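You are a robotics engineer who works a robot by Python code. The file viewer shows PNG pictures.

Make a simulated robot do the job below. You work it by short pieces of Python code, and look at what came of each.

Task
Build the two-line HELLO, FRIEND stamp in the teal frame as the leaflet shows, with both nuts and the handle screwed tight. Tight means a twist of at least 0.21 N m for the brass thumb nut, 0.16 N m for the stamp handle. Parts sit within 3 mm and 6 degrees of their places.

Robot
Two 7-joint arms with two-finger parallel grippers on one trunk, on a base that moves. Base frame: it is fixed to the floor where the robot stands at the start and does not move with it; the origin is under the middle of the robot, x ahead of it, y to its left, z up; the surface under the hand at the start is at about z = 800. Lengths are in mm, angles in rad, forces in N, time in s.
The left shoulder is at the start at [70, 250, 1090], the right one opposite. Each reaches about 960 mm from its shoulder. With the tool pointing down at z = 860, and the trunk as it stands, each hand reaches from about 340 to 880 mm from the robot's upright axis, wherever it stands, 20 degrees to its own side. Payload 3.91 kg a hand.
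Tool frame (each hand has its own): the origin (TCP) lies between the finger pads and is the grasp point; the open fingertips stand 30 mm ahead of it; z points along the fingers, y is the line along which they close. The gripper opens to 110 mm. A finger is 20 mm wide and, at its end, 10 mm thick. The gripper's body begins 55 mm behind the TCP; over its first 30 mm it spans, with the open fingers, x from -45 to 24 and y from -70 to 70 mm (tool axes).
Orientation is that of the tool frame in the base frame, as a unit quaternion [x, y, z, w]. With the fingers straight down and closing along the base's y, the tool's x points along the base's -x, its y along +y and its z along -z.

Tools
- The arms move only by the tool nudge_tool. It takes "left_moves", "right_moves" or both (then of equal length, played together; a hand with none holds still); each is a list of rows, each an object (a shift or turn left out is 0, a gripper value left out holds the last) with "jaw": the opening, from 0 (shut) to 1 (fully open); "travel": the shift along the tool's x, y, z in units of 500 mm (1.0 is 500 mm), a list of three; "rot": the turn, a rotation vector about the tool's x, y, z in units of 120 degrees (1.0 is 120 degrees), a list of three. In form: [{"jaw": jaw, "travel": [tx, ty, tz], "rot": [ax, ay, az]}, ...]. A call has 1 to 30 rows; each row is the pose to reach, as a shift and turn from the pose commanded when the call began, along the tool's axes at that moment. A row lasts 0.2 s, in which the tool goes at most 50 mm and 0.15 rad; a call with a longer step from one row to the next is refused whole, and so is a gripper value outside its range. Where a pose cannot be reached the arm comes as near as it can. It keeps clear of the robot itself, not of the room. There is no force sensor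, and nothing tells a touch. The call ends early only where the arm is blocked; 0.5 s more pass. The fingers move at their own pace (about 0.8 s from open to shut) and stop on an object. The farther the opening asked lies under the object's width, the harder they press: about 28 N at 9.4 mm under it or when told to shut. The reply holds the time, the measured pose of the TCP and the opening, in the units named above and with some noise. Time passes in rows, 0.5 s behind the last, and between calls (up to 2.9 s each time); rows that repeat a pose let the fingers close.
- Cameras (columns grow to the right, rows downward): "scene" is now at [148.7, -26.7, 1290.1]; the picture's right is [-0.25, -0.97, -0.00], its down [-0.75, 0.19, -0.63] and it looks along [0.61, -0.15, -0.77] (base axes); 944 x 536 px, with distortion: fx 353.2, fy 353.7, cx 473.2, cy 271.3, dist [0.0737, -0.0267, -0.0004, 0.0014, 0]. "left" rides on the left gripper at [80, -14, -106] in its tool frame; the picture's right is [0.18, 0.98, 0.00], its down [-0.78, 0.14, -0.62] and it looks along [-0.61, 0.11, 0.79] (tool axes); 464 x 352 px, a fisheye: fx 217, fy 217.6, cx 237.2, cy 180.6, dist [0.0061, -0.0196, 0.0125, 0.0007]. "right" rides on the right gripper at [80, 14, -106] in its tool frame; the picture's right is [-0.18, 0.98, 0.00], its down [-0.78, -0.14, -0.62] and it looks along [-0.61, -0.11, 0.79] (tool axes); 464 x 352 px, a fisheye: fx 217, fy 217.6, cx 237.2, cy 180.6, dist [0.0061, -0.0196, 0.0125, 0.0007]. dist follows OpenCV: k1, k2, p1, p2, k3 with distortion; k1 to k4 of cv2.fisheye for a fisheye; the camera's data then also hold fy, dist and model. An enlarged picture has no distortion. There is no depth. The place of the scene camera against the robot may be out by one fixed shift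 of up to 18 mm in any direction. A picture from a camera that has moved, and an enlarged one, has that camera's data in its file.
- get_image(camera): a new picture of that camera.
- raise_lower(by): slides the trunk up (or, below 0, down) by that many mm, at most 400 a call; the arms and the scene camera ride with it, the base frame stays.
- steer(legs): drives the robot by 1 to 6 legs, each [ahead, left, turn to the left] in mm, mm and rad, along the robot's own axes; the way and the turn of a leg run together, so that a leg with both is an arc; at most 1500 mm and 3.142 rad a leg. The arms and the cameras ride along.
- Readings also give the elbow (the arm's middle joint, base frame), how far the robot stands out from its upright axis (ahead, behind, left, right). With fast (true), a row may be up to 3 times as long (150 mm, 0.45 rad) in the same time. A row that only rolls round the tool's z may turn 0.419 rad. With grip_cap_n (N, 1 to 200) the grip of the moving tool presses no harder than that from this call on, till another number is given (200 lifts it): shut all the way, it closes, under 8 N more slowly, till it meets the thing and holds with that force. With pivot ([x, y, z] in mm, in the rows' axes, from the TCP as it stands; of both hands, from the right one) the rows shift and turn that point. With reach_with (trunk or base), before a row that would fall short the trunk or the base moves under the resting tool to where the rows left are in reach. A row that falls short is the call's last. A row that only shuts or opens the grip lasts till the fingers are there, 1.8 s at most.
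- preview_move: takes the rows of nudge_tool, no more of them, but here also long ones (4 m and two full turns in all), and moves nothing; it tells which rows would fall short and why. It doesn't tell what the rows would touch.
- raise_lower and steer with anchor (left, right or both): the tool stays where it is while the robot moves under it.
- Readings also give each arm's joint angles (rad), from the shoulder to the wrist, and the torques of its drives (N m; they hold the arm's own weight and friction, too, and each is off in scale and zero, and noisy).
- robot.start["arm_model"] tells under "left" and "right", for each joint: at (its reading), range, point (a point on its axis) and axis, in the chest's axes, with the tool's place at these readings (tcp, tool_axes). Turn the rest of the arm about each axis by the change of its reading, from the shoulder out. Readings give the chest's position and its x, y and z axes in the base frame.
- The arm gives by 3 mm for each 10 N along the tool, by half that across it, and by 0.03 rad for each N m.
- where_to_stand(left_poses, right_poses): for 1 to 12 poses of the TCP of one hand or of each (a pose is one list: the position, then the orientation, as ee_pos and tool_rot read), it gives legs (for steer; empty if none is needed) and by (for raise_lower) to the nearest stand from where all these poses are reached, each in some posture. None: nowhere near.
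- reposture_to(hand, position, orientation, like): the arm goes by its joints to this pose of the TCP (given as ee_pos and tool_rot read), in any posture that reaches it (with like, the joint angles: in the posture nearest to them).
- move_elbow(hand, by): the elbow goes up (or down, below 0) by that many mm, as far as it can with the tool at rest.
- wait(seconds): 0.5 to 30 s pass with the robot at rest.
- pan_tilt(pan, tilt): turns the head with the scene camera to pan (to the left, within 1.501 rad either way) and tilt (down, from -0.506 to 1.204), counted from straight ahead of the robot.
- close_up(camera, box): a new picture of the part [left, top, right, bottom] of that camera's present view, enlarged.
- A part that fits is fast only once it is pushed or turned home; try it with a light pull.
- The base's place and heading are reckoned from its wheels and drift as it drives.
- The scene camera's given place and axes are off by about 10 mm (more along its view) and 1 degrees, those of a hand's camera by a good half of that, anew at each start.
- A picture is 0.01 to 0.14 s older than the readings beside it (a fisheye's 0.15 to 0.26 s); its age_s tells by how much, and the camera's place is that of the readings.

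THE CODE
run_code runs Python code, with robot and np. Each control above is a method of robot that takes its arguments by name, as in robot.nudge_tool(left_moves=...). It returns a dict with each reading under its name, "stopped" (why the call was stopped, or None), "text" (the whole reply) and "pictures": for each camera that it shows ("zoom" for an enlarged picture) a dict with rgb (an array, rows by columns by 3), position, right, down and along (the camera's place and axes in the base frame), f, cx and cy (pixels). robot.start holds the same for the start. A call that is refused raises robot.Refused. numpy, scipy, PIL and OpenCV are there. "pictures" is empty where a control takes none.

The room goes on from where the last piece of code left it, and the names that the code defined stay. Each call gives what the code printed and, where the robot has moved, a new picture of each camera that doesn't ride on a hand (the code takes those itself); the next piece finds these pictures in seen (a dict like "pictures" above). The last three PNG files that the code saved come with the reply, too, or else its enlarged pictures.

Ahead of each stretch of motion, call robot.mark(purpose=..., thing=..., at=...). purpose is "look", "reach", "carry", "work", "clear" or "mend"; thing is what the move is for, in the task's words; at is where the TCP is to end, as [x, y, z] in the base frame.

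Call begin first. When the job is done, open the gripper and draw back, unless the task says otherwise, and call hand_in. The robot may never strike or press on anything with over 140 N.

Request:
begin()

```text
The code runs in /workdir/runs/start0.
clock: 0.0
left_ee_pos: [555.2, -94.0, 1066.8]
left_tool_rot: [0.0, 1.0, 0.001, -0.001]
left_opening: 110.2
left_joint angles: [1.758, 0.068, -1.372, 1.405, -1.419, 1.806, -1.768]
left_joint torques: [18.44, -0.38, 7.0, -2.64, -0.05, 0.15, 0.29]
left_elbow: [462.2, 258.6, 1171.1]
right_ee_pos: [413.8, -531.6, 1066.4]
right_tool_rot: [0.0, 1.0, 0.0, -0.001]
right_opening: 110.0
right_joint angles: [0.257, 1.92, -0.061, 1.929, 1.958, -1.639, 0.316]
right_joint torques: [7.93, 18.65, 9.47, -4.38, 0.06, -0.04, 0.04]
right_elbow: [56.3, -627.9, 1224.9]
trunk travel left (down, up): [-525.0, 415.0]
robot x, y, heading: [-1.3, 1.5, -0.002]
stands out: [602.0, 290.0, 326.0, 707.0]
chest position: [3.6, -2.9, 1090.0]
chest axes: [[1.0, 0.0, -0.0032], [0.0, 1.0, 0.0021], [0.0032, -0.0021, 1.0]]
head pan, tilt: [-0.25, 0.881]
at 0 s; pictures: scene
```

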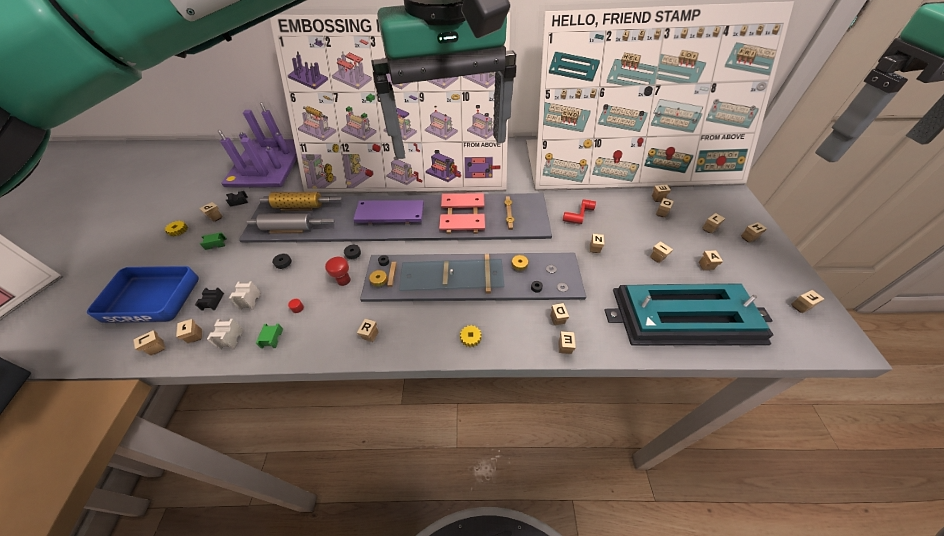

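```python
import numpy as np, cv2
from PIL import Image
print(robot.start.keys())
print(robot.start['text'])
print(robot.start['arm_model'])
def save(p,name):
    Image.fromarray(p['rgb']).save(name)
r=robot.close_up(camera='scene',box=[530,0,800,195])
print(r['text'])
p=r['pictures']['zoom']; print({k:v for k,v in p.items() if k!='rgb'}, p['rgb'].shape)
save(p,'leaf.png')
```

```text
dict_keys(['stopped', 'text', 'clock', 'left_ee_pos', 'left_tool_rot', 'left_opening', 'left_joint angles', 'left_joint torques', 'left_elbow', 'right_ee_pos', 'right_tool_rot', 'right_opening', 'right_joint angles', 'right_joint torques', 'right_elbow', 'trunk travel left (down, up)', 'robot x, y, heading', 'stands out', 'chest position', 'chest axes', 'head pan, tilt', 'pictures', 'arm_model'])
clock: 0.0
left_ee_pos: [555.2, -94.0, 1066.8]
left_tool_rot: [0.0, 1.0, 0.001, -0.001]
left_opening: 110.2
left_joint angles: [1.758, 0.068, -1.372, 1.405, -1.419, 1.806, -1.768]
left_joint torques: [18.44, -0.38, 7.0, -2.64, -0.05, 0.15, 0.29]
left_elbow: [462.2, 258.6, 1171.1]
right_ee_pos: [413.8, -531.6, 1066.4]
right_tool_rot: [0.0, 1.0, 0.0, -0.001]
right_opening: 110.0
right_joint angles: [0.257, 1.92, -0.061, 1.929, 1.958, -1.639, 0.316]
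right_joint torques: [7.93, 18.65, 9.47, -4.38, 0.06, -0.04, 0.04]
right_elbow: [56.3, -627.9, 1224.9]
trunk travel left (down, up): [-525.0, 415.0]
robot x, y, heading: [-1.3, 1.5, -0.002]
stands out: [602.0, 290.0, 326.0, 707.0]
chest position: [3.6, -2.9, 1090.0]
chest axes: [[1.0, 0.0, -0.0032], [0.0, 1.0, 0.0021], [0.0032, -0.0021, 1.0]]
head pan, tilt: [-0.25, 0.881]
{'left': {'at': [1.75824, 0.06842, -1.37113, 1.40516, -1.41878, 1.80676, -1.76819], 'range': [[-1.15192, 2.96706], [-0.40143, 2.56563], [-2.56563, 2.56563], [0.03491, 2.51327], [-2.86234, 2.86234], [-2.00713, 2.00713], [-3.00197, 3.00197]], 'point': [[66.5, 176.7, 0.2], [66.5, 252.3, 0.0], [184.0, 260.6, 22.7], [458.9, 260.3, 79.8], [500.5, 152.0, 111.0], [548.2, -87.7, 170.8], [548.5, -87.8, 115.8]], 'axis': [[0.0, -1.0, 0.0021], [-0.1896, 0.0021, 0.9819], [-0.9796, -0.0687, -0.189], [0.1991, -0.1999, -0.9594], [-0.1894, 0.9527, -0.2378], [0.9806, 0.1961, 0.0047], [-0.0054, 0.0031, 1.0]], 'slides': [False, False, False, False, False, False, False], 'tcp': [549.2, -88.2, -19.2], 'tool_axes': [[-1.0, -0.0001, -0.0054], [0.0, 1.0, -0.0031], [0.0054, -0.0031, -1.0]]}, 'right': {'at': [0.25726, 1.92004, -0.06144, 1.92876, 1.95896, -1.63886, 0.31521], 'range': [[-1.15192, 2.96706], [-0.40143, 2.56563], [-2.56563, 2.56563], [0.03491, 2.51327], [-2.86234, 2.86234], [-2.00713, 2.00713], [-3.00197, 3.00197]], 'point': [[66.5, -172.1, 0.9], [66.5, -247.7, 1.1], [55.9, -360.4, 41.0], [50.8, -623.7, 138.2], [168.3, -604.7, 154.3], [406.8, -526.8, 172.5], [407.1, -527.0, 117.5]], 'axis': [[0.0, -1.0, 0.0021], [-0.9662, -0.0005, -0.2576], [-0.0882, -0.9389, 0.3326], [-0.1823, 0.3435, 0.9213], [0.9481, 0.3097, 0.0721], [0.3102, -0.9507, 0.0051], [0.0055, -0.0035, -1.0]], 'slides': [False, False, False, False, False,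 False, False], 'tcp': [407.9, -527.5, -17.5], 'tool_axes': [[-1.0, -0.0002, -0.0055], [-0.0001, 1.0, -0.0035], [0.0055, -0.0035, -1.0]]}}
2.83 times; it has an f, cx and cy of its own
{'position': array([ 148.7,  -26.7, 1290.1]), 'right': array([-0.2463, -0.9692, -0.0013]), 'down': array([-0.7499,  0.1914, -0.6332]), 'along': array([ 0.614, -0.155, -0.774]), 'f': 1001.2, 'cx': -48.1, 'cy': 742.1, 'age_s': 0.079} (536, 944, 3)
at 0 s; pictures: leaf.png
```

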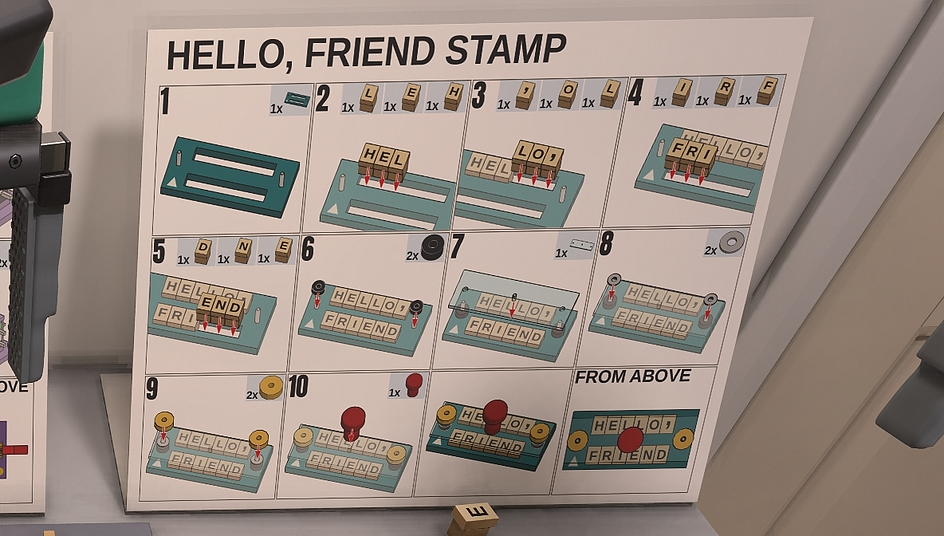

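```python
def zoom(box,name,cam='scene'):
    r=robot.close_up(camera=cam,box=box)
    p=r['pictures']['zoom']; save(p,name); return p
Z={}
Z['l1']=zoom([535,20,665,95],'l1.png')
Z['l2']=zoom([650,15,790,95],'l2.png')
Z['l3']=zoom([535,80,665,145],'l3.png')
```

```text
at 0 s; pictures: l1.png, l2.png, l3.png
```

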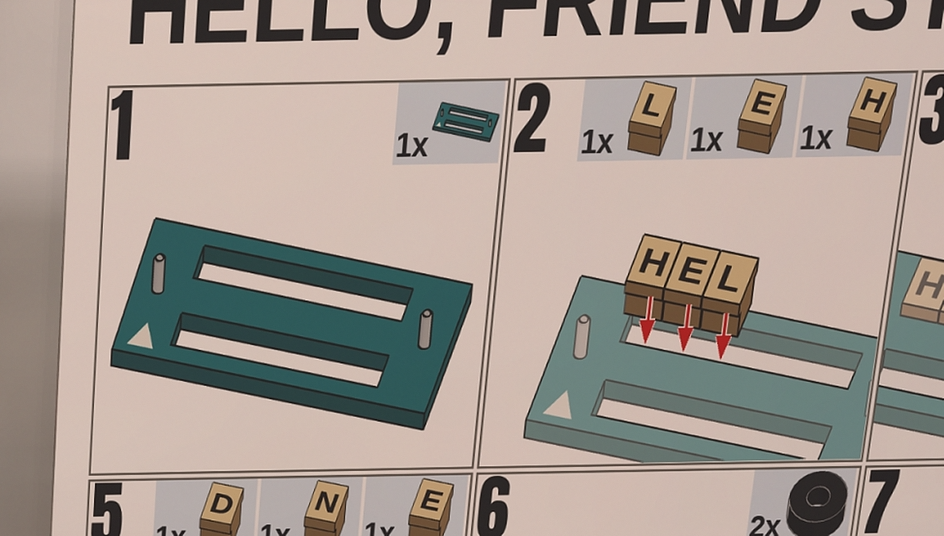

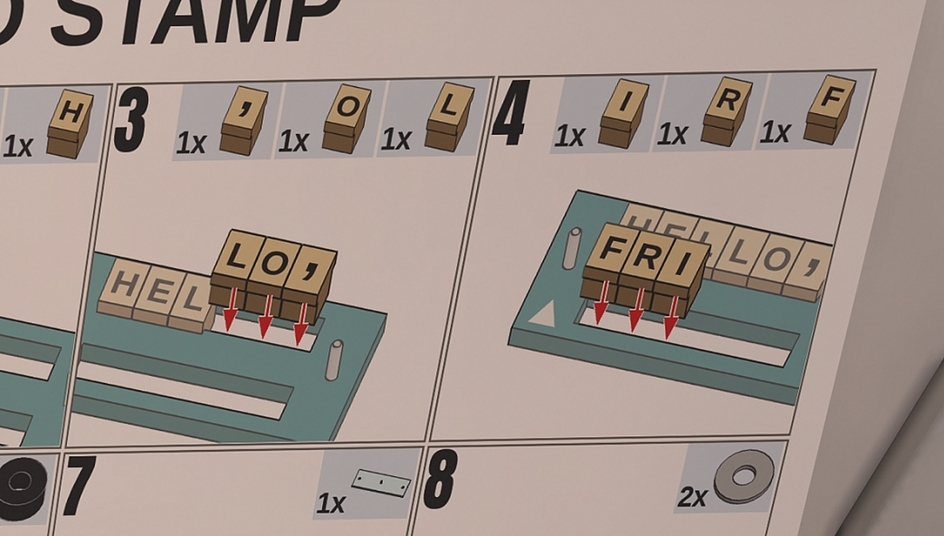

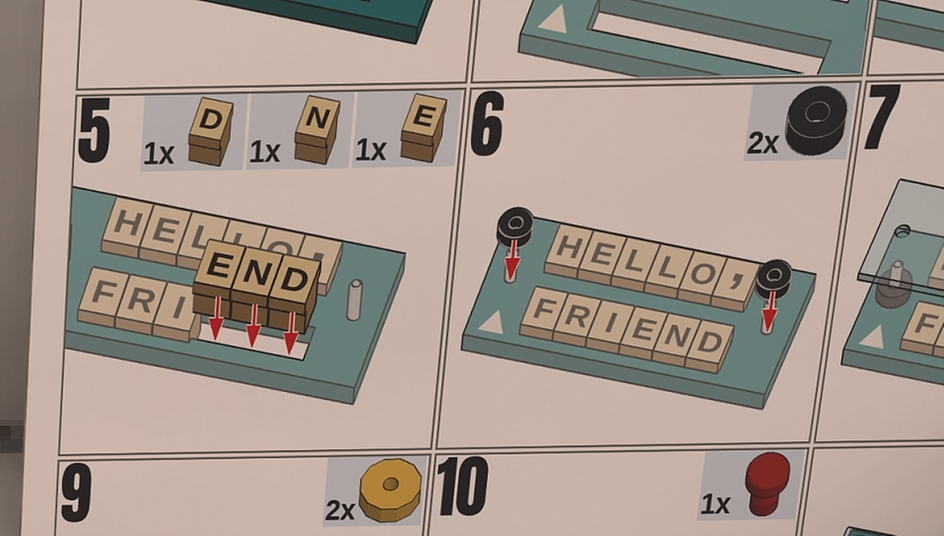

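```python
Z['l4']=zoom([645,75,775,140],'l4.png')
Z['l5']=zoom([535,125,655,190],'l5.png')
Z['l6']=zoom([640,125,760,190],'l6.png')
```

```text
at 0 s; pictures: l4.png, l5.png, l6.png
```

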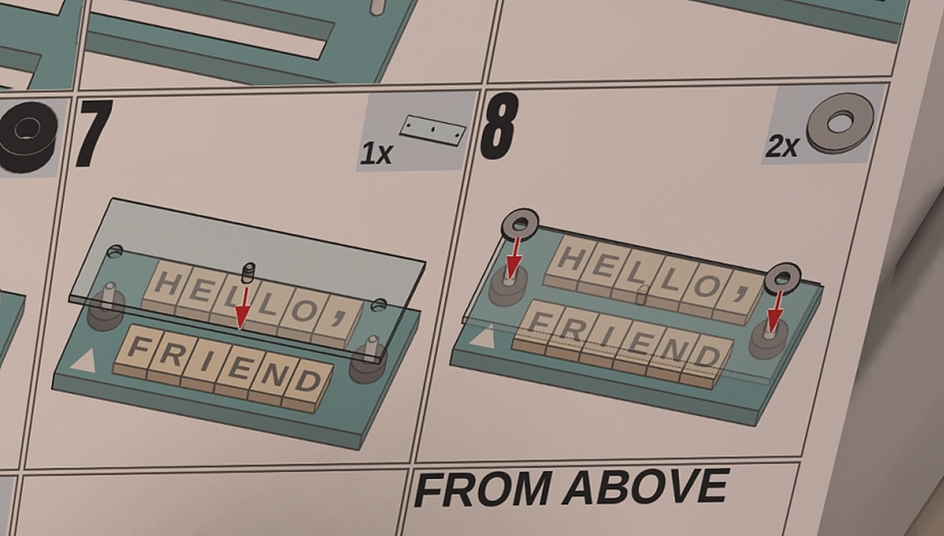

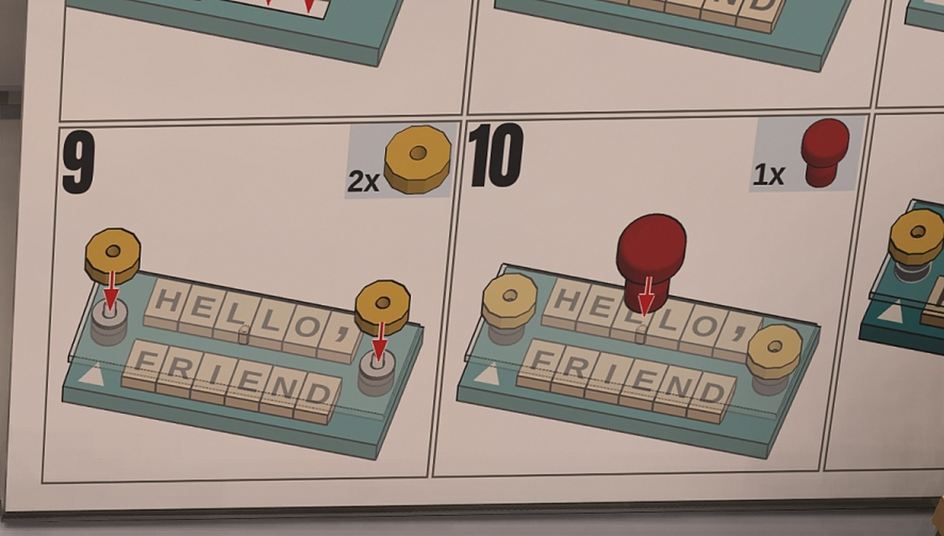

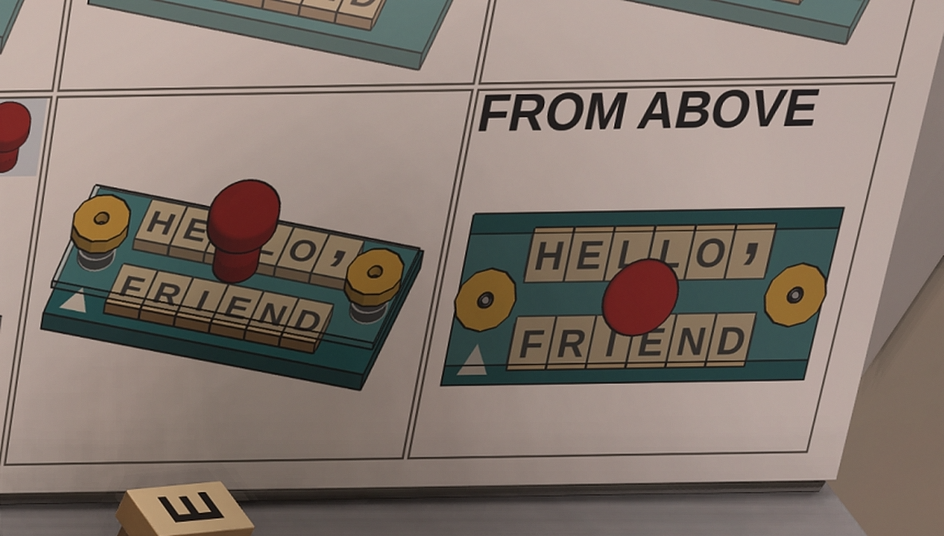

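```python
Z['a']=zoom([595,260,835,360],'a.png')
Z['b']=zoom([580,175,780,280],'b.png')
Z['c']=zoom([350,240,600,360],'c.png')
```

```text
at 0 s; pictures: a.png, b.png, c.png
```

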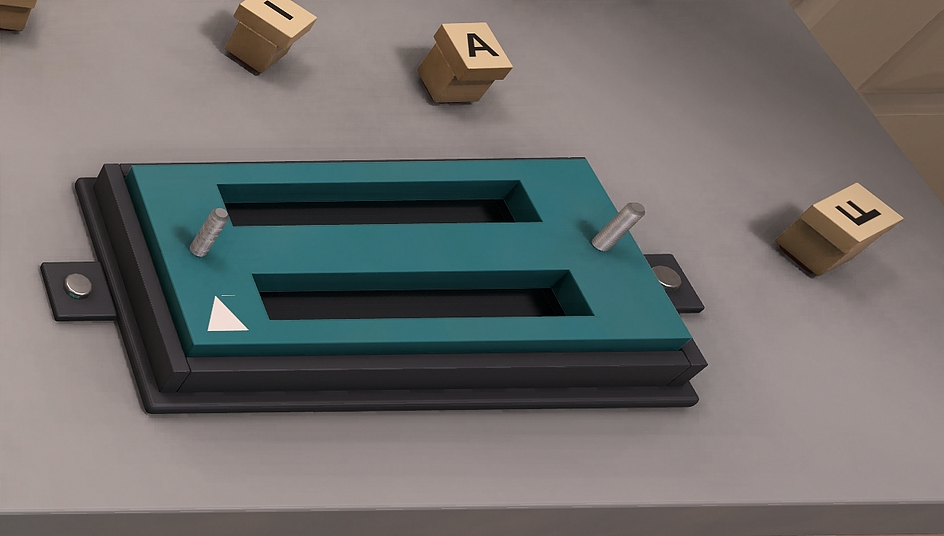

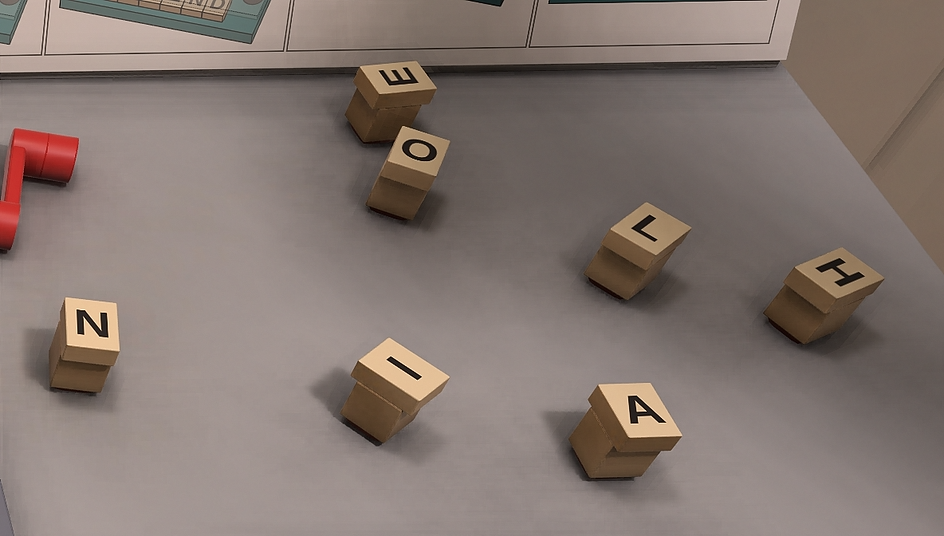

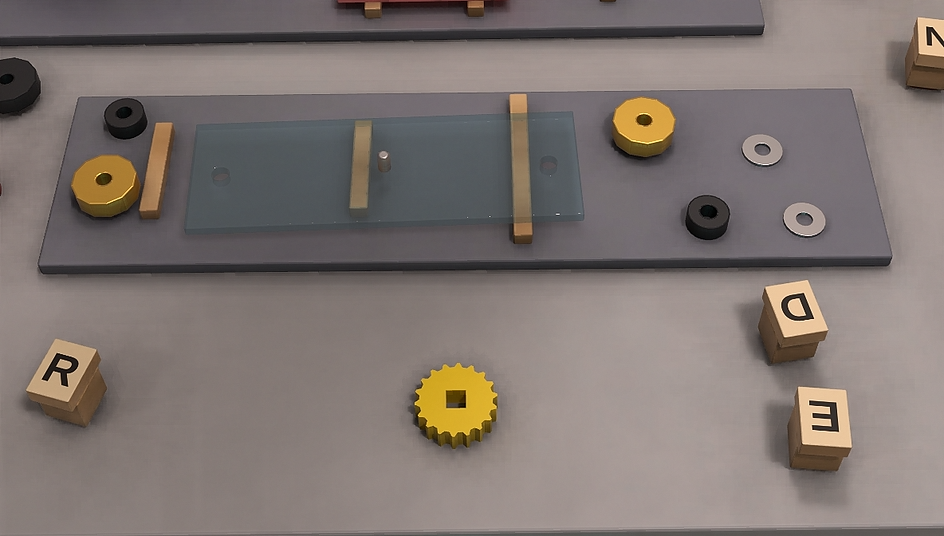

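```python
Z['d']=zoom([120,270,310,365],'d.png')
Z['e']=zoom([150,170,380,300],'e.png')
Z['f']=zoom([605,270,780,355],'f.png')
```

```text
at 0 s; pictures: d.png, e.png, f.png
```

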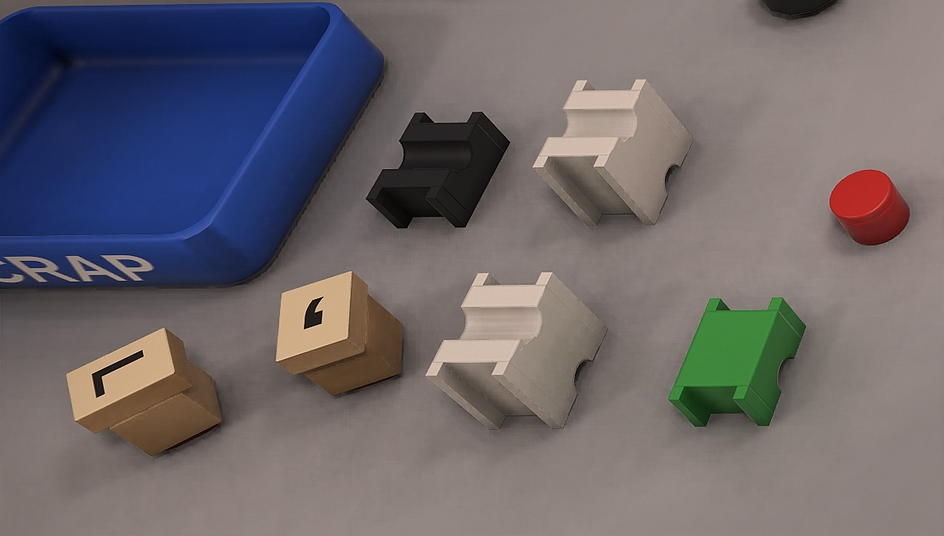

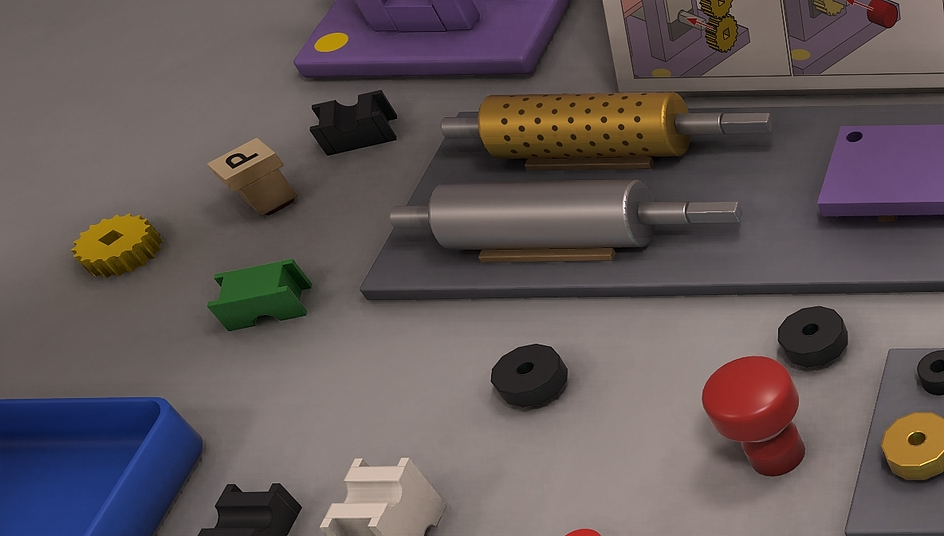

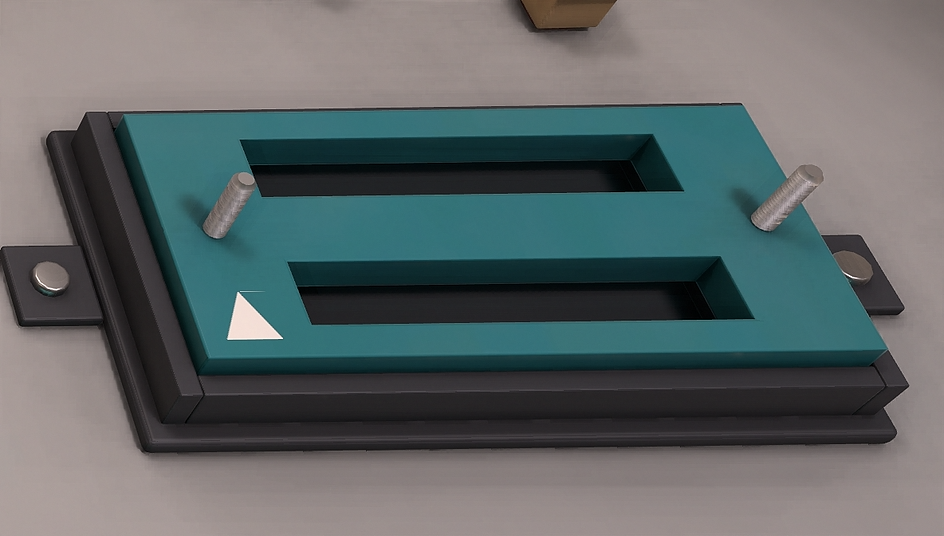

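```python
rl=robot.get_image(camera='left'); rr=robot.get_image(camera='right'); rs=robot.get_image(camera='scene')
print(rl['text']); 
for r,c in((rl,'left'),(rr,'right'),(rs,'scene')):
    p=r['pictures'][c]; print(c,{k:v for k,v in p.items() if k!='rgb'})
P0={'left':rl['pictures']['left'],'right':rr['pictures']['right'],'scene':rs['pictures']['scene']}
def up(p,name,s=2):
    Image.fromarray(p['rgb']).resize((p['rgb'].shape[1]*s,p['rgb'].shape[0]*s),Image.LANCZOS).save(name)
up(P0['left'],'hl.png'); up(P0['right'],'hr.png')
```

```text
taken
left {'position': array([ 474.9, -107. , 1171.2]), 'right': array([-0.1777,  0.9841,  0.0016]), 'down': array([0.7755, 0.139 , 0.6159]), 'along': array([ 0.6058,  0.1106, -0.7879]), 'f': 217.0, 'cx': 237.2, 'cy': 180.6, 'fy': 217.6, 'dist': array([ 0.0061, -0.0196,  0.0125,  0.0007]), 'model': 'fisheye', 'age_s': 0.227}
right {'position': array([ 334.7, -517.3, 1173. ]), 'right': array([0.1783, 0.984 , 0.0018]), 'down': array([ 0.7759, -0.1417,  0.6148]), 'along': array([ 0.6051, -0.1082, -0.7886]), 'f': 217.0, 'cx': 237.2, 'cy': 180.6, 'fy': 217.6, 'dist': array([ 0.0061, -0.0196,  0.0125,  0.0007]), 'model': 'fisheye', 'age_s': 0.185}
scene {'position': array([ 148.7,  -26.7, 1290.1]), 'right': array([-0.2463, -0.9692, -0.0013]), 'down': array([-0.7499,  0.1914, -0.6332]), 'along': array([ 0.614, -0.155, -0.774]), 'f': 353.2, 'cx': 473.2, 'cy': 271.3, 'fy': 353.7, 'dist': array([ 0.0737, -0.0267, -0.0004,  0.0014,  0.    ]), 'model': 'radial', 'age_s': 0.079}
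at 0 s; pictures: hl.png, hr.png
```

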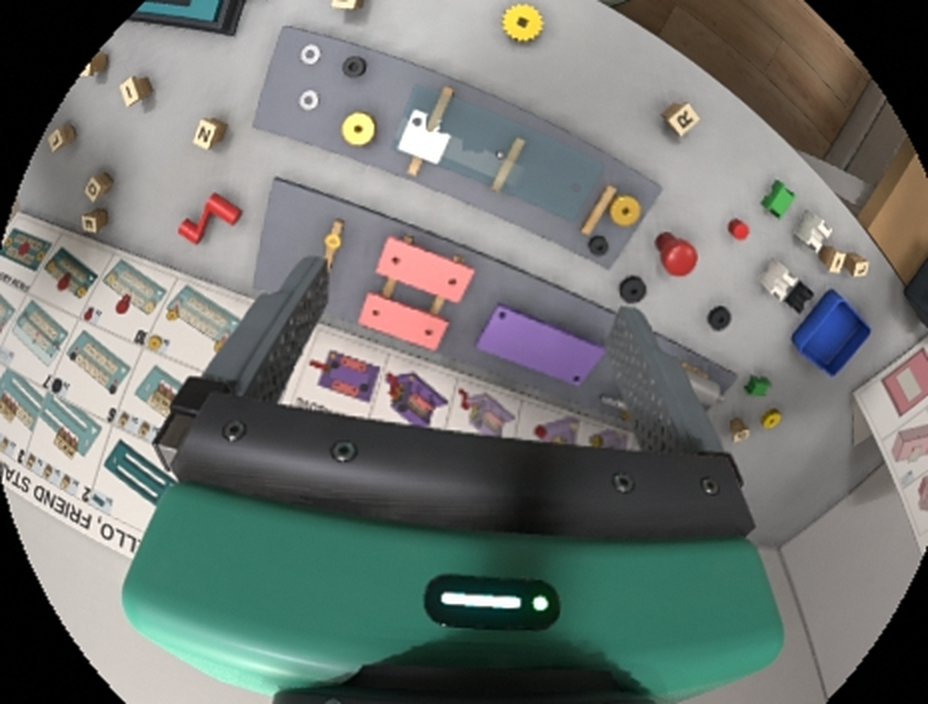

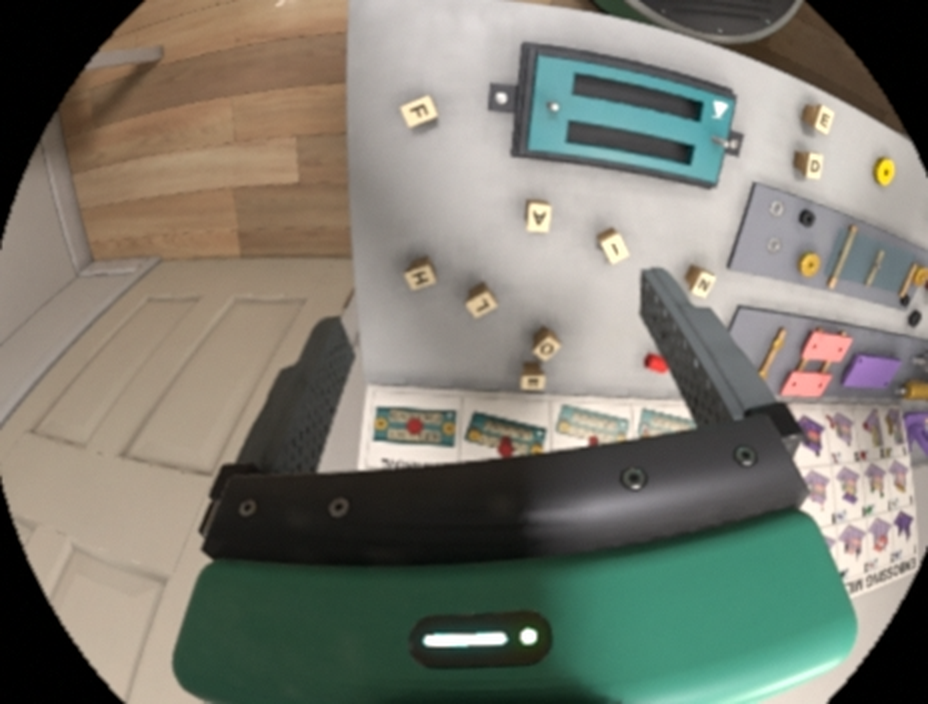

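```python
from scipy.spatial.transform import Rotation as Rot
from scipy.optimize import least_squares
np.set_printoptions(precision=2,suppress=True,linewidth=150)
def camR(p):
    R=np.array([p['right'],p['down'],p['along']]).T
    U,_,Vt=np.linalg.svd(R); return U@Vt
def ncoord(p,uv):
    uv=np.atleast_2d(np.array(uv,float))
    K=np.array([[p['f'],0,p['cx']],[0,p.get('fy',p['f']),p['cy']],[0,0,1]])
    m=p.get('model')
    if m=='fisheye':
        x=(uv[:,0]-p['cx'])/p['f']; y=(uv[:,1]-p['cy'])/p['fy']; rd=np.hypot(x,y); th=rd.copy(); k=p['dist']
        for _ in range(20): th=rd/(1+k[0]*th**2+k[1]*th**4+k[2]*th**6+k[3]*th**8)
        s=np.sin(th)/np.maximum(rd,1e-9)
        return np.c_[x*s,y*s,np.cos(th)]
    if m=='radial':
        q=cv2.undistortPointsIter(uv.reshape(-1,1,2),K,np.array(p['dist']),None,None,(cv2.TERM_CRITERIA_COUNT,50,1e-9)).reshape(-1,2)
    else:
        q=(uv-[p['cx'],p['cy']])/[p['f'],p.get('fy',p['f'])]
    d=np.c_[q,np.ones(len(q))]; return d/np.linalg.norm(d,axis=1,keepdims=True)
def rays(p,uv): return np.array(p['position'],float), ncoord(p,uv)@camR(p).T
def onz(p,uv,z):
    o,d=rays(p,uv); t=(z-o[2])/d[:,2]; X=o+d*t[:,None]
    return X[0] if np.ndim(uv)==1 else X
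def proj(p,X):
    X1=np.atleast_2d(np.array(X,float)); c=(X1-p['position'])@camR(p); m=p.get('model')
    if m=='fisheye':
        r=np.hypot(c[:,0],c[:,1]); th=np.arctan2(r,c[:,2]); k=p['dist']
        rd=th*(1+k[0]*th**2+k[1]*th**4+k[2]*th**6+k[3]*th**8); q=c[:,:2]*(rd/np.maximum(r,1e-9))[:,None]
    else:
        q=c[:,:2]/c[:,2:]
        if m=='radial':
            k1,k2,p1,p2,k3=p['dist']; x,y=q.T; r2=x*x+y*y; s=1+k1*r2+k2*r2**2+k3*r2**3
            q=np.c_[x*s+2*p1*x*y+p2*(r2+2*x*x), y*s+p1*(r2+2*y*y)+2*p2*x*y]
    uv=q*[p['f'],p.get('fy',p['f'])]+[p['cx'],p['cy']]
    return uv[0] if np.ndim(X)==1 else uv
def tri(obs):
    A=np.zeros((3,3));b=np.zeros(3);L=[]
    for p,uv in obs:
        o,d=rays(p,uv); d=d[0]; M=np.eye(3)-np.outer(d,d); A+=M;b+=M@o;L.append((M,o))
    X=np.linalg.solve(A,b); return X,[round(float(np.linalg.norm(M@(X-o))),1) for M,o in L]
S=P0['scene'];HL=P0['left'];HR=P0['right']
print('gear',tri([(Z['c'],(456,398)),(HL,(522/2,22/2)),(HR,(885/2,171/2))]))
print('washer far',tri([(Z['c'],(762,149)),(HL,(309/2,100/2)),(HR,(774/2,245/2))]))
print('washer near',tri([(Z['c'],(804,218)),(HL,(310/2,54/2)),(HR,(776/2,208/2))]))
print('nut',tri([(Z['c'],(644,120)),(HL,(358/2,129/2)),(HR,(811/2,265/2))]))
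print('F',tri([(Z['a'],(857,211)),(HR,(418/2,111/2))]))
print('A',tri([(Z['a'],(478,45)),(HR,(539/2,217/2))]))
print('stud',tri([(Z['f'],(811,175)),(HR,(553/2,106/2))]))
print('R',tri([(Z['c'],(62,371)),(HL,(685/2,119/2))]))
for n,uv in dict(a=(124,114),b=(742,104),c=(888,350),d=(208,359)).items(): print(n,onz(Z['f'],uv,825))
for uv in [(100,378),(470,374),(888,368),(748,186)]: print(onz(S,uv,800))
```

```text
gear (array([421.86, -82.21, 814.05]), [13.8, 5.5, 9.2])
washer far (array([ 506.77, -243.88,  817.56]), [14.5, 9.8, 7.6])
washer near (array([ 466.87, -247.02,  816.14]), [15.1, 9.8, 7.9])
nut (array([ 527.3 , -195.09,  829.77]), [12.7, 8.1, 7.0])
F (array([ 339.62, -564.09,  859.49]), [15.0, 15.0])
A (array([ 437.63, -490.53,  860.22]), [10.4, 10.4])
stud (array([ 351.35, -473.85,  875.44]), [13.5, 13.5])
R (array([463.58,  68.08, 811.8 ]), [4.3, 4.3])
a [ 427.5  -354.49  825.  ]
b [ 386.74 -528.81  825.  ]
c [ 307.82 -509.37  825.  ]
d [ 349.52 -334.85  825.  ]
[480.3  425.13 800.  ]
[353.43 -73.25 800.  ]
[ 224.25 -643.92  800.  ]
[ 619.85 -749.04  800.  ]
at 0 s; pictures: none, as the robot has not moved
```

```python
Z['rf1']=zoom([130,140,207,200],'rf1.png','right')
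Z['rf2']=zoom([300,120,377,180],'rf2.png','right')
Z['rfr']=zoom([235,5,385,110],'rfr.png','right')
for k in ('rf1','rf2','rfr'): print({a:v for a,v in Z[k].items() if a!='rgb'},Z[k]['rgb'].shape)
```

```text
{'position': array([ 334.7, -517.3, 1173. ]), 'right': array([0.18, 0.98, 0.  ]), 'down': array([ 0.78, -0.14,  0.61]), 'along': array([ 0.61, -0.11, -0.79]), 'f': 1143.8, 'cx': 624.0, 'cy': 293.8, 'age_s': 0.185} (464, 464, 3)
{'position': array([ 334.7, -517.3, 1173. ]), 'right': array([0.18, 0.98, 0.  ]), 'down': array([ 0.78, -0.14,  0.61]), 'along': array([ 0.61, -0.11, -0.79]), 'f': 970.0, 'cx': -289.1, 'cy': 395.9, 'age_s': 0.185} (464, 464, 3)
{'position': array([ 334.7, -517.3, 1173. ]), 'right': array([0.18, 0.98, 0.  ]), 'down': array([ 0.78, -0.14,  0.61]), 'along': array([ 0.61, -0.11, -0.79]), 'f': 403.0, 'cx': 5.1, 'cy': 571.3, 'age_s': 0.185} (464, 464, 3)
at 0 s; pictures: rf1.png, rf2.png, rfr.png
```

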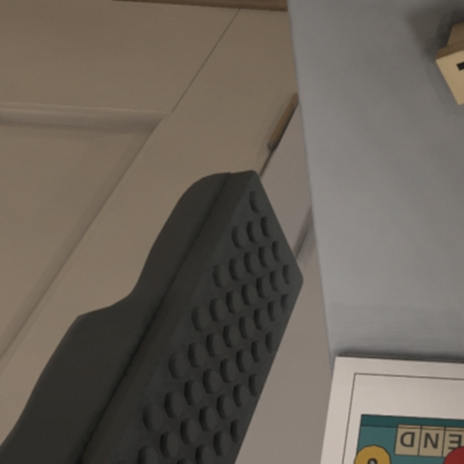

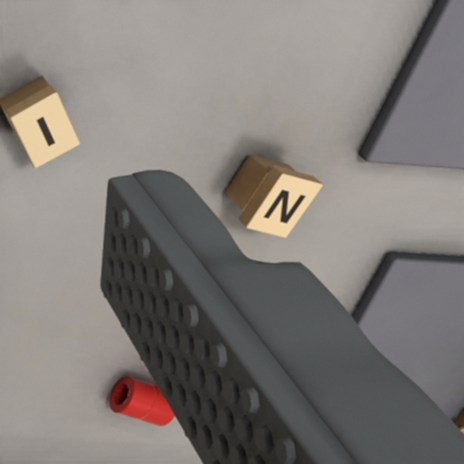

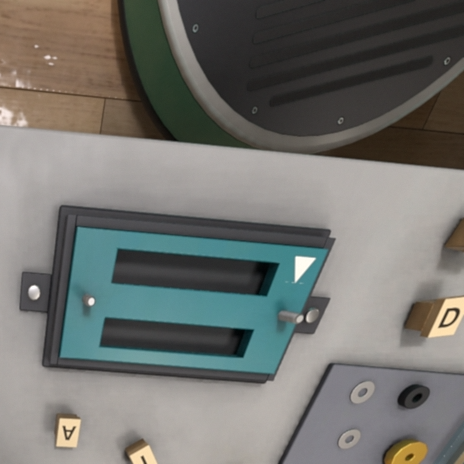

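```python
np.set_printoptions(precision=3,suppress=True,linewidth=150)
for k in ('left','right'):
    print(k, robot.start[k+'_ee_pos'], robot.start[k+'_tool_rot'], P0[k]['position'])
r=robot.get_image(camera='right'); print(r.keys()); print(r['pictures']['right']['position'], r['pictures']['right']['right'])
r=robot.get_image(camera='right'); print(r['pictures']['right']['position'], r['pictures']['right']['right'])
# nominal camera in tool frame
def orth(R):
    U,_,Vt=np.linalg.svd(R); return U@Vt
Rt=Rot.from_quat(robot.start['right_tool_rot']).as_matrix()
print(Rt.T@camR(HR), Rt.T@(HR['position']-robot.start['right_ee_pos']))
Rt=Rot.from_quat(robot.start['left_tool_rot']).as_matrix()
print(Rt.T@camR(HL), Rt.T@(HL['position']-robot.start['left_ee_pos']))
Rt=Rot.from_quat(robot.start['right_tool_rot']).as_matrix(); t=np.array(robot.start['right_ee_pos'])
for k,y in(('rf1',-55),('rf2',55)):
    for x in (10,-10): print(k,x,proj(Z[k],t+Rt@[x,y,30]))
```

```text
left [555.2, -94.0, 1066.8] [0.0, 1.0, 0.001, -0.001] [ 474.9 -107.  1171.2]
right [413.8, -531.6, 1066.4] [0.0, 1.0, 0.0, -0.001] [ 334.7 -517.3 1173. ]
dict_keys(['stopped', 'text', 'taken', 'pictures'])
[ 334.7 -517.3 1173. ] [0.178 0.984 0.002]
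[ 334.7 -517.3 1173. ] [0.178 0.984 0.002]
[[-0.178 -0.775 -0.607]
 [ 0.984 -0.142 -0.108]
 [-0.002 -0.616  0.787]] [  79.313   14.3   -106.442]
[[ 0.178 -0.774 -0.607]
 [ 0.984  0.14   0.109]
 [ 0.001 -0.617  0.787]] [  80.509  -12.791 -104.265]
rf1 10 [215.108 143.869]
rf1 -10 [268.559 259.398]
rf2 10 [ 59.274 154.117]
rf2 -10 [ 54.384 268.355]
at 0 s; pictures: none, as the robot has not moved
```

```python
from scipy import ndimage as ndi
def cu(cam,uv,half=None):
    W,H=(944,536) if cam=='scene' else (464,352)
    if half is None: half=(78,44) if cam=='scene' else (38,38)
    if np.isscalar(half): half=(half,half)
    l=int(np.clip(round(uv[0]-half[0]),0,W-2*half[0])); t=int(np.clip(round(uv[1]-half[1]),0,H-2*half[1]))
    p=robot.close_up(camera=cam,box=[l,t,l+2*half[0],t+2*half[1]])['pictures']['zoom']; p['cam']=cam
    return p
def samp(img,uv):
    uv=np.asarray(uv); sh=uv.shape[:-1]; u=uv.reshape(-1,2)
    if img.ndim==2: return ndi.map_coordinates(img,[u[:,1],u[:,0]],order=1,mode='nearest').reshape(sh)
    return np.stack([samp(img[...,c],uv) for c in range(img.shape[2])],-1)
def fitedge(img,a,b,w=4,n=24,lo=.15,hi=.85):
    a=np.array(a,float);b=np.array(b,float); d=(b-a)/np.linalg.norm(b-a); nr=np.array([-d[1],d[0]])
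    ts=np.linspace(lo,hi,n); s=np.arange(-w,w+.01,.25)
    pts=a+ts[:,None,None]*(b-a)+s[None,:,None]*nr
    v=samp(img,pts); g=np.gradient(v,axis=1); g=np.linalg.norm(g,axis=2) if g.ndim==3 else abs(g)
    g=ndi.gaussian_filter1d(g,2,axis=1); off=[]
    for row in g:
        k=row.argmax(); m=(abs(np.arange(len(s))-k)<=7); ww=np.clip(row-0.5*row[k],0,None)*m
        off.append((ww*s).sum()/max(ww.sum(),1e-9))
    off=np.array(off); A=np.c_[np.ones(n),ts]
    c=least_squares(lambda c:A@c-off,[np.median(off),0],loss='cauchy',f_scale=.3).x
    return a+c[0]*nr,b+(c[0]+c[1])*nr
def isect(l1,l2):
    h=lambda l:np.cross([*l[0],1],[*l[1],1]); x=np.cross(h(l1),h(l2)); return x[:2]/x[2]
def refpoly(p,q,w=4,it=2):
    img=ndi.gaussian_filter(p['rgb'].astype(float),(.7,.7,0)); q=np.array(q,float);n=len(q)
    for _ in range(it):
        L=[fitedge(img,q[i],q[(i+1)%n],w) for i in range(n)]
        q=np.array([isect(L[i-1],L[i]) for i in range(n)]); w=max(2.5,w*.6)
    return q
def topquad(p,seed,rad=45,tol=0.88):
    img=ndi.gaussian_filter(p['rgb'].astype(float),(.8,.8,0)); H,W=img.shape[:2]
    yy,xx=np.mgrid[:H,:W]; near=np.hypot(xx-seed[0],yy-seed[1])<rad
    R,G,B=img[...,0],img[...,1],img[...,2]
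    tan=((R-B)/(R+1)>0.2)&(G/(R+1)>0.68)
    if (tan&near).sum()<30: return None
    ref=np.percentile(R[tan&near],90)
    m=tan&(R>tol*ref); m=ndi.binary_opening(m,iterations=1); lab,n=ndi.label(m)
    cnt=np.bincount(lab[near],minlength=n+1); cnt[0]=0; m=lab==cnt.argmax()
    c=cv2.convexHull(np.argwhere(m)[:,::-1].astype(np.int32))
    for e in np.arange(1,30,.5):
        q=cv2.approxPolyDP(c,e,True)
        if len(q)<=4: break
    if len(q)!=4: return None
    return refpoly(p,q.reshape(4,2),5)
def sheet(items,name,size=230,cols=4):
    T=[]
    for lab,p,q in items:
        q=np.atleast_2d(q); c=q.mean(0); h=max(np.ptp(q,axis=0).max()*.9,30); s=size/(2*h)
        M=np.array([[s,0,size/2-s*c[0]],[0,s,size/2-s*c[1]]]); im=cv2.warpAffine(p['rgb'],M,(size,size),flags=cv2.INTER_CUBIC)
        for i,x in enumerate(q):
            u=(M@[*x,1]); cv2.drawMarker(im,(int(round(u[0])),int(round(u[1]))),(255,0,0) if i else (0,0,255),cv2.MARKER_CROSS,7,1)
        cv2.putText(im,lab,(3,14),0,.5,(0,255,0),1); T.append(im)
    while len(T)%cols: T.append(np.zeros_like(T[0]))
    Image.fromarray(np.vstack([np.hstack(T[i:i+cols]) for i in range(0,len(T),cols)])).save(name)
suv=dict(H=(755,228),L1=(716,218),O=(667,203),E1=(662,188),I=(662,248),A=(713,256),N=(598,238),F=(811,295),D=(560,310),E2=(568,339),R=(367,327),C=(186,326),L2=(146,338),P=(209,207))
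ruv=dict(H=(210,137),L1=(241,150),O=(273,174),E1=(267,191),I=(307,124),A=(269,108),N=(352,141),F=(209,55),D=(408,82),E2=(412,59))
luv=dict(I=(66,45),N=(103,67),R=(342,60),C=(418,131),L2=(430,132),O=(47,94),L1=(29,69))
Q0={}
for cam,D,full in(('scene',suv,S),('right',ruv,HR),('left',luv,HL)):
    it=[]
    for k,uv in D.items():
        p=cu(cam,uv,None if cam=='scene' else 24); o,d=rays(full,uv); seed=proj(p,o+500*d[0])
        q=topquad(p,seed,25)
        if q is None: print('fail',cam,k); continue
        Q0[cam,k]=(p,q); it.append((k,p,q))
    sheet(it,'q_%s.png'%cam,cols=5,size=190)
```

```text
fail right E2
at 0 s; pictures: q_scene.png, q_right.png, q_left.png
```

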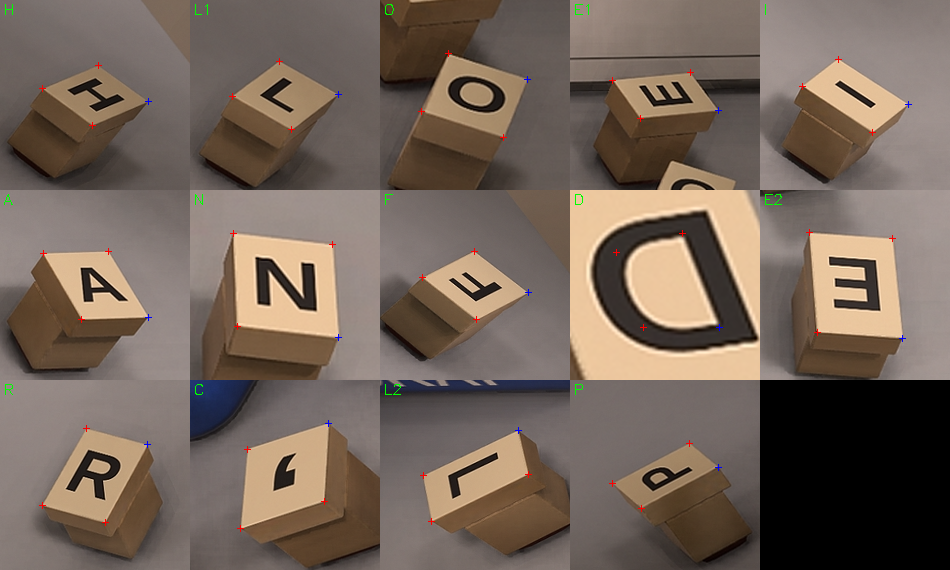

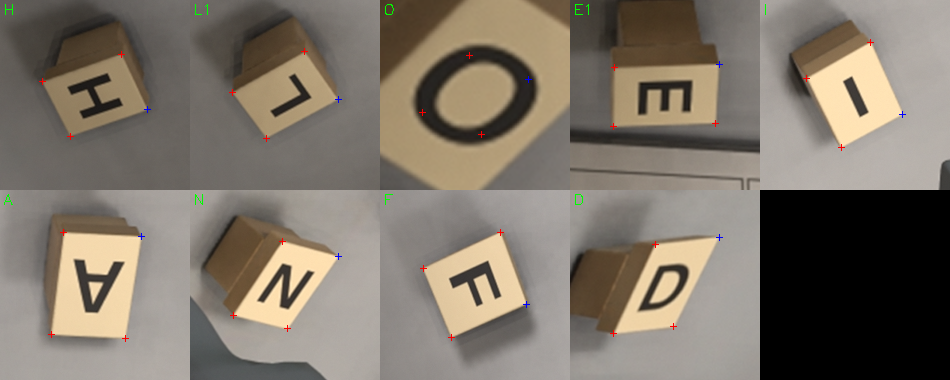

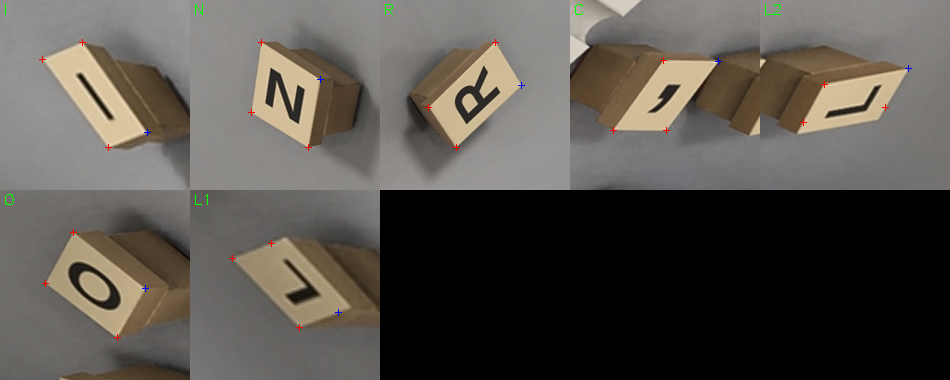

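```python
def topquad(p,seed,rad=45,tol=0.88):
    img=ndi.gaussian_filter(p['rgb'].astype(float),(.8,.8,0)); H,W=img.shape[:2]
    yy,xx=np.mgrid[:H,:W]; near=np.hypot(xx-seed[0],yy-seed[1])<rad
    R,G,B=img[...,0],img[...,1],img[...,2]
    tan=((R-B)/(R+1)>0.15)&(G/(R+1)>0.68)
    if (tan&near).sum()<30: return None
    ref=np.percentile(R[tan&near],90)
    m=tan&(R>tol*ref); m=ndi.binary_opening(m,iterations=1); m=ndi.binary_fill_holes(m); lab,n=ndi.label(m)
    cnt=np.bincount(lab[near],minlength=n+1); cnt[0]=0; m=lab==cnt.argmax()
    c=cv2.convexHull(np.argwhere(m)[:,::-1].astype(np.int32))
    for e in np.arange(1,30,.5):
        q=cv2.approxPolyDP(c,e,True)
        if len(q)<=4: break
    if len(q)!=4: return None
    return refpoly(p,q.reshape(4,2),5)
it=[]
for cam,D,full,ks in(('scene',suv,S,['D']),('right',ruv,HR,['O','E2'])):
    for k in ks:
        uv=D[k]
        p=cu(cam,uv,None if cam=='scene' else 24); o,d=rays(full,uv); seed=proj(p,o+500*d[0])
        q=topquad(p,seed,25)
        if q is None: print('fail',cam,k); continue
        Q0[cam,k]=(p,q); it.append((k,p,q))
del Q0['left','L1'],Q0['left','L2']
FQ={}
FQ['scene','out']=(Z['f'],refpoly(Z['f'],[(124,114),(742,104),(888,350),(208,359)]))
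FQ['scene','s1']=(Z['f'],refpoly(Z['f'],[(240,140),(653,134),(683,191),(262,197)]))
FQ['scene','s2']=(Z['f'],refpoly(Z['f'],[(288,262),(721,256),(754,318),(313,325)]))
p=cu('right',(316,55),56); Z['rfr2']=p; save(p,'rfr2.png')
for k in FQ: it.append((k[1],*FQ[k]))
sheet(it,'q.png',cols=3,size=310)
```

```text
at 0 s; pictures: rfr2.png, q.png
```

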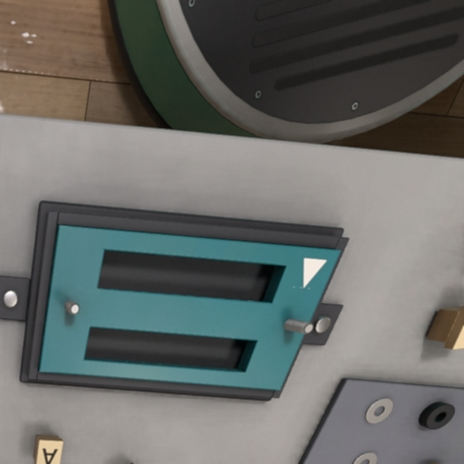

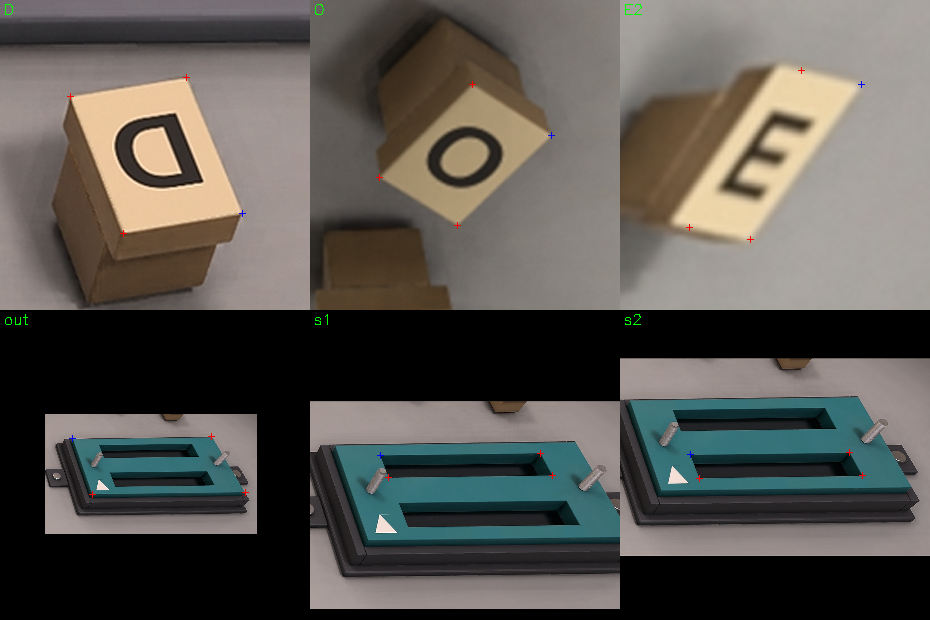

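```python
del Q0['right','E2']
p=Z['rfr2']
FQ['right','out']=(p,refpoly(p,[(279,391),(39,372),(58,225),(341,250)],3))
FQ['right','s1']=(p,refpoly(p,[(246,371),(84,359),(90,326),(258,340)],3))
FQ['right','s2']=(p,refpoly(p,[(272,302),(97,286),(104,250),(286,266)],3))
F0={}
F0['right',-1]=cu('right',(168,170),24); F0['right',1]=cu('right',(332,150),24)
F0['left',-1]=cu('left',(152,147),24); F0['left',1]=cu('left',(315,172),24)
def gam(a,g=.55): return (255*(a/255.)**g).astype(np.uint8)
Image.fromarray(gam(np.vstack([np.hstack([F0[h,s]['rgb'] for s in(-1,1)]) for h in('right','left')]))).save('fing.png')
print([F0[k]['f'] for k in F0])
```

```text
[1730.9, 1619.4, 1686.0, 1730.9]
at 0 s; pictures: fing.png
```

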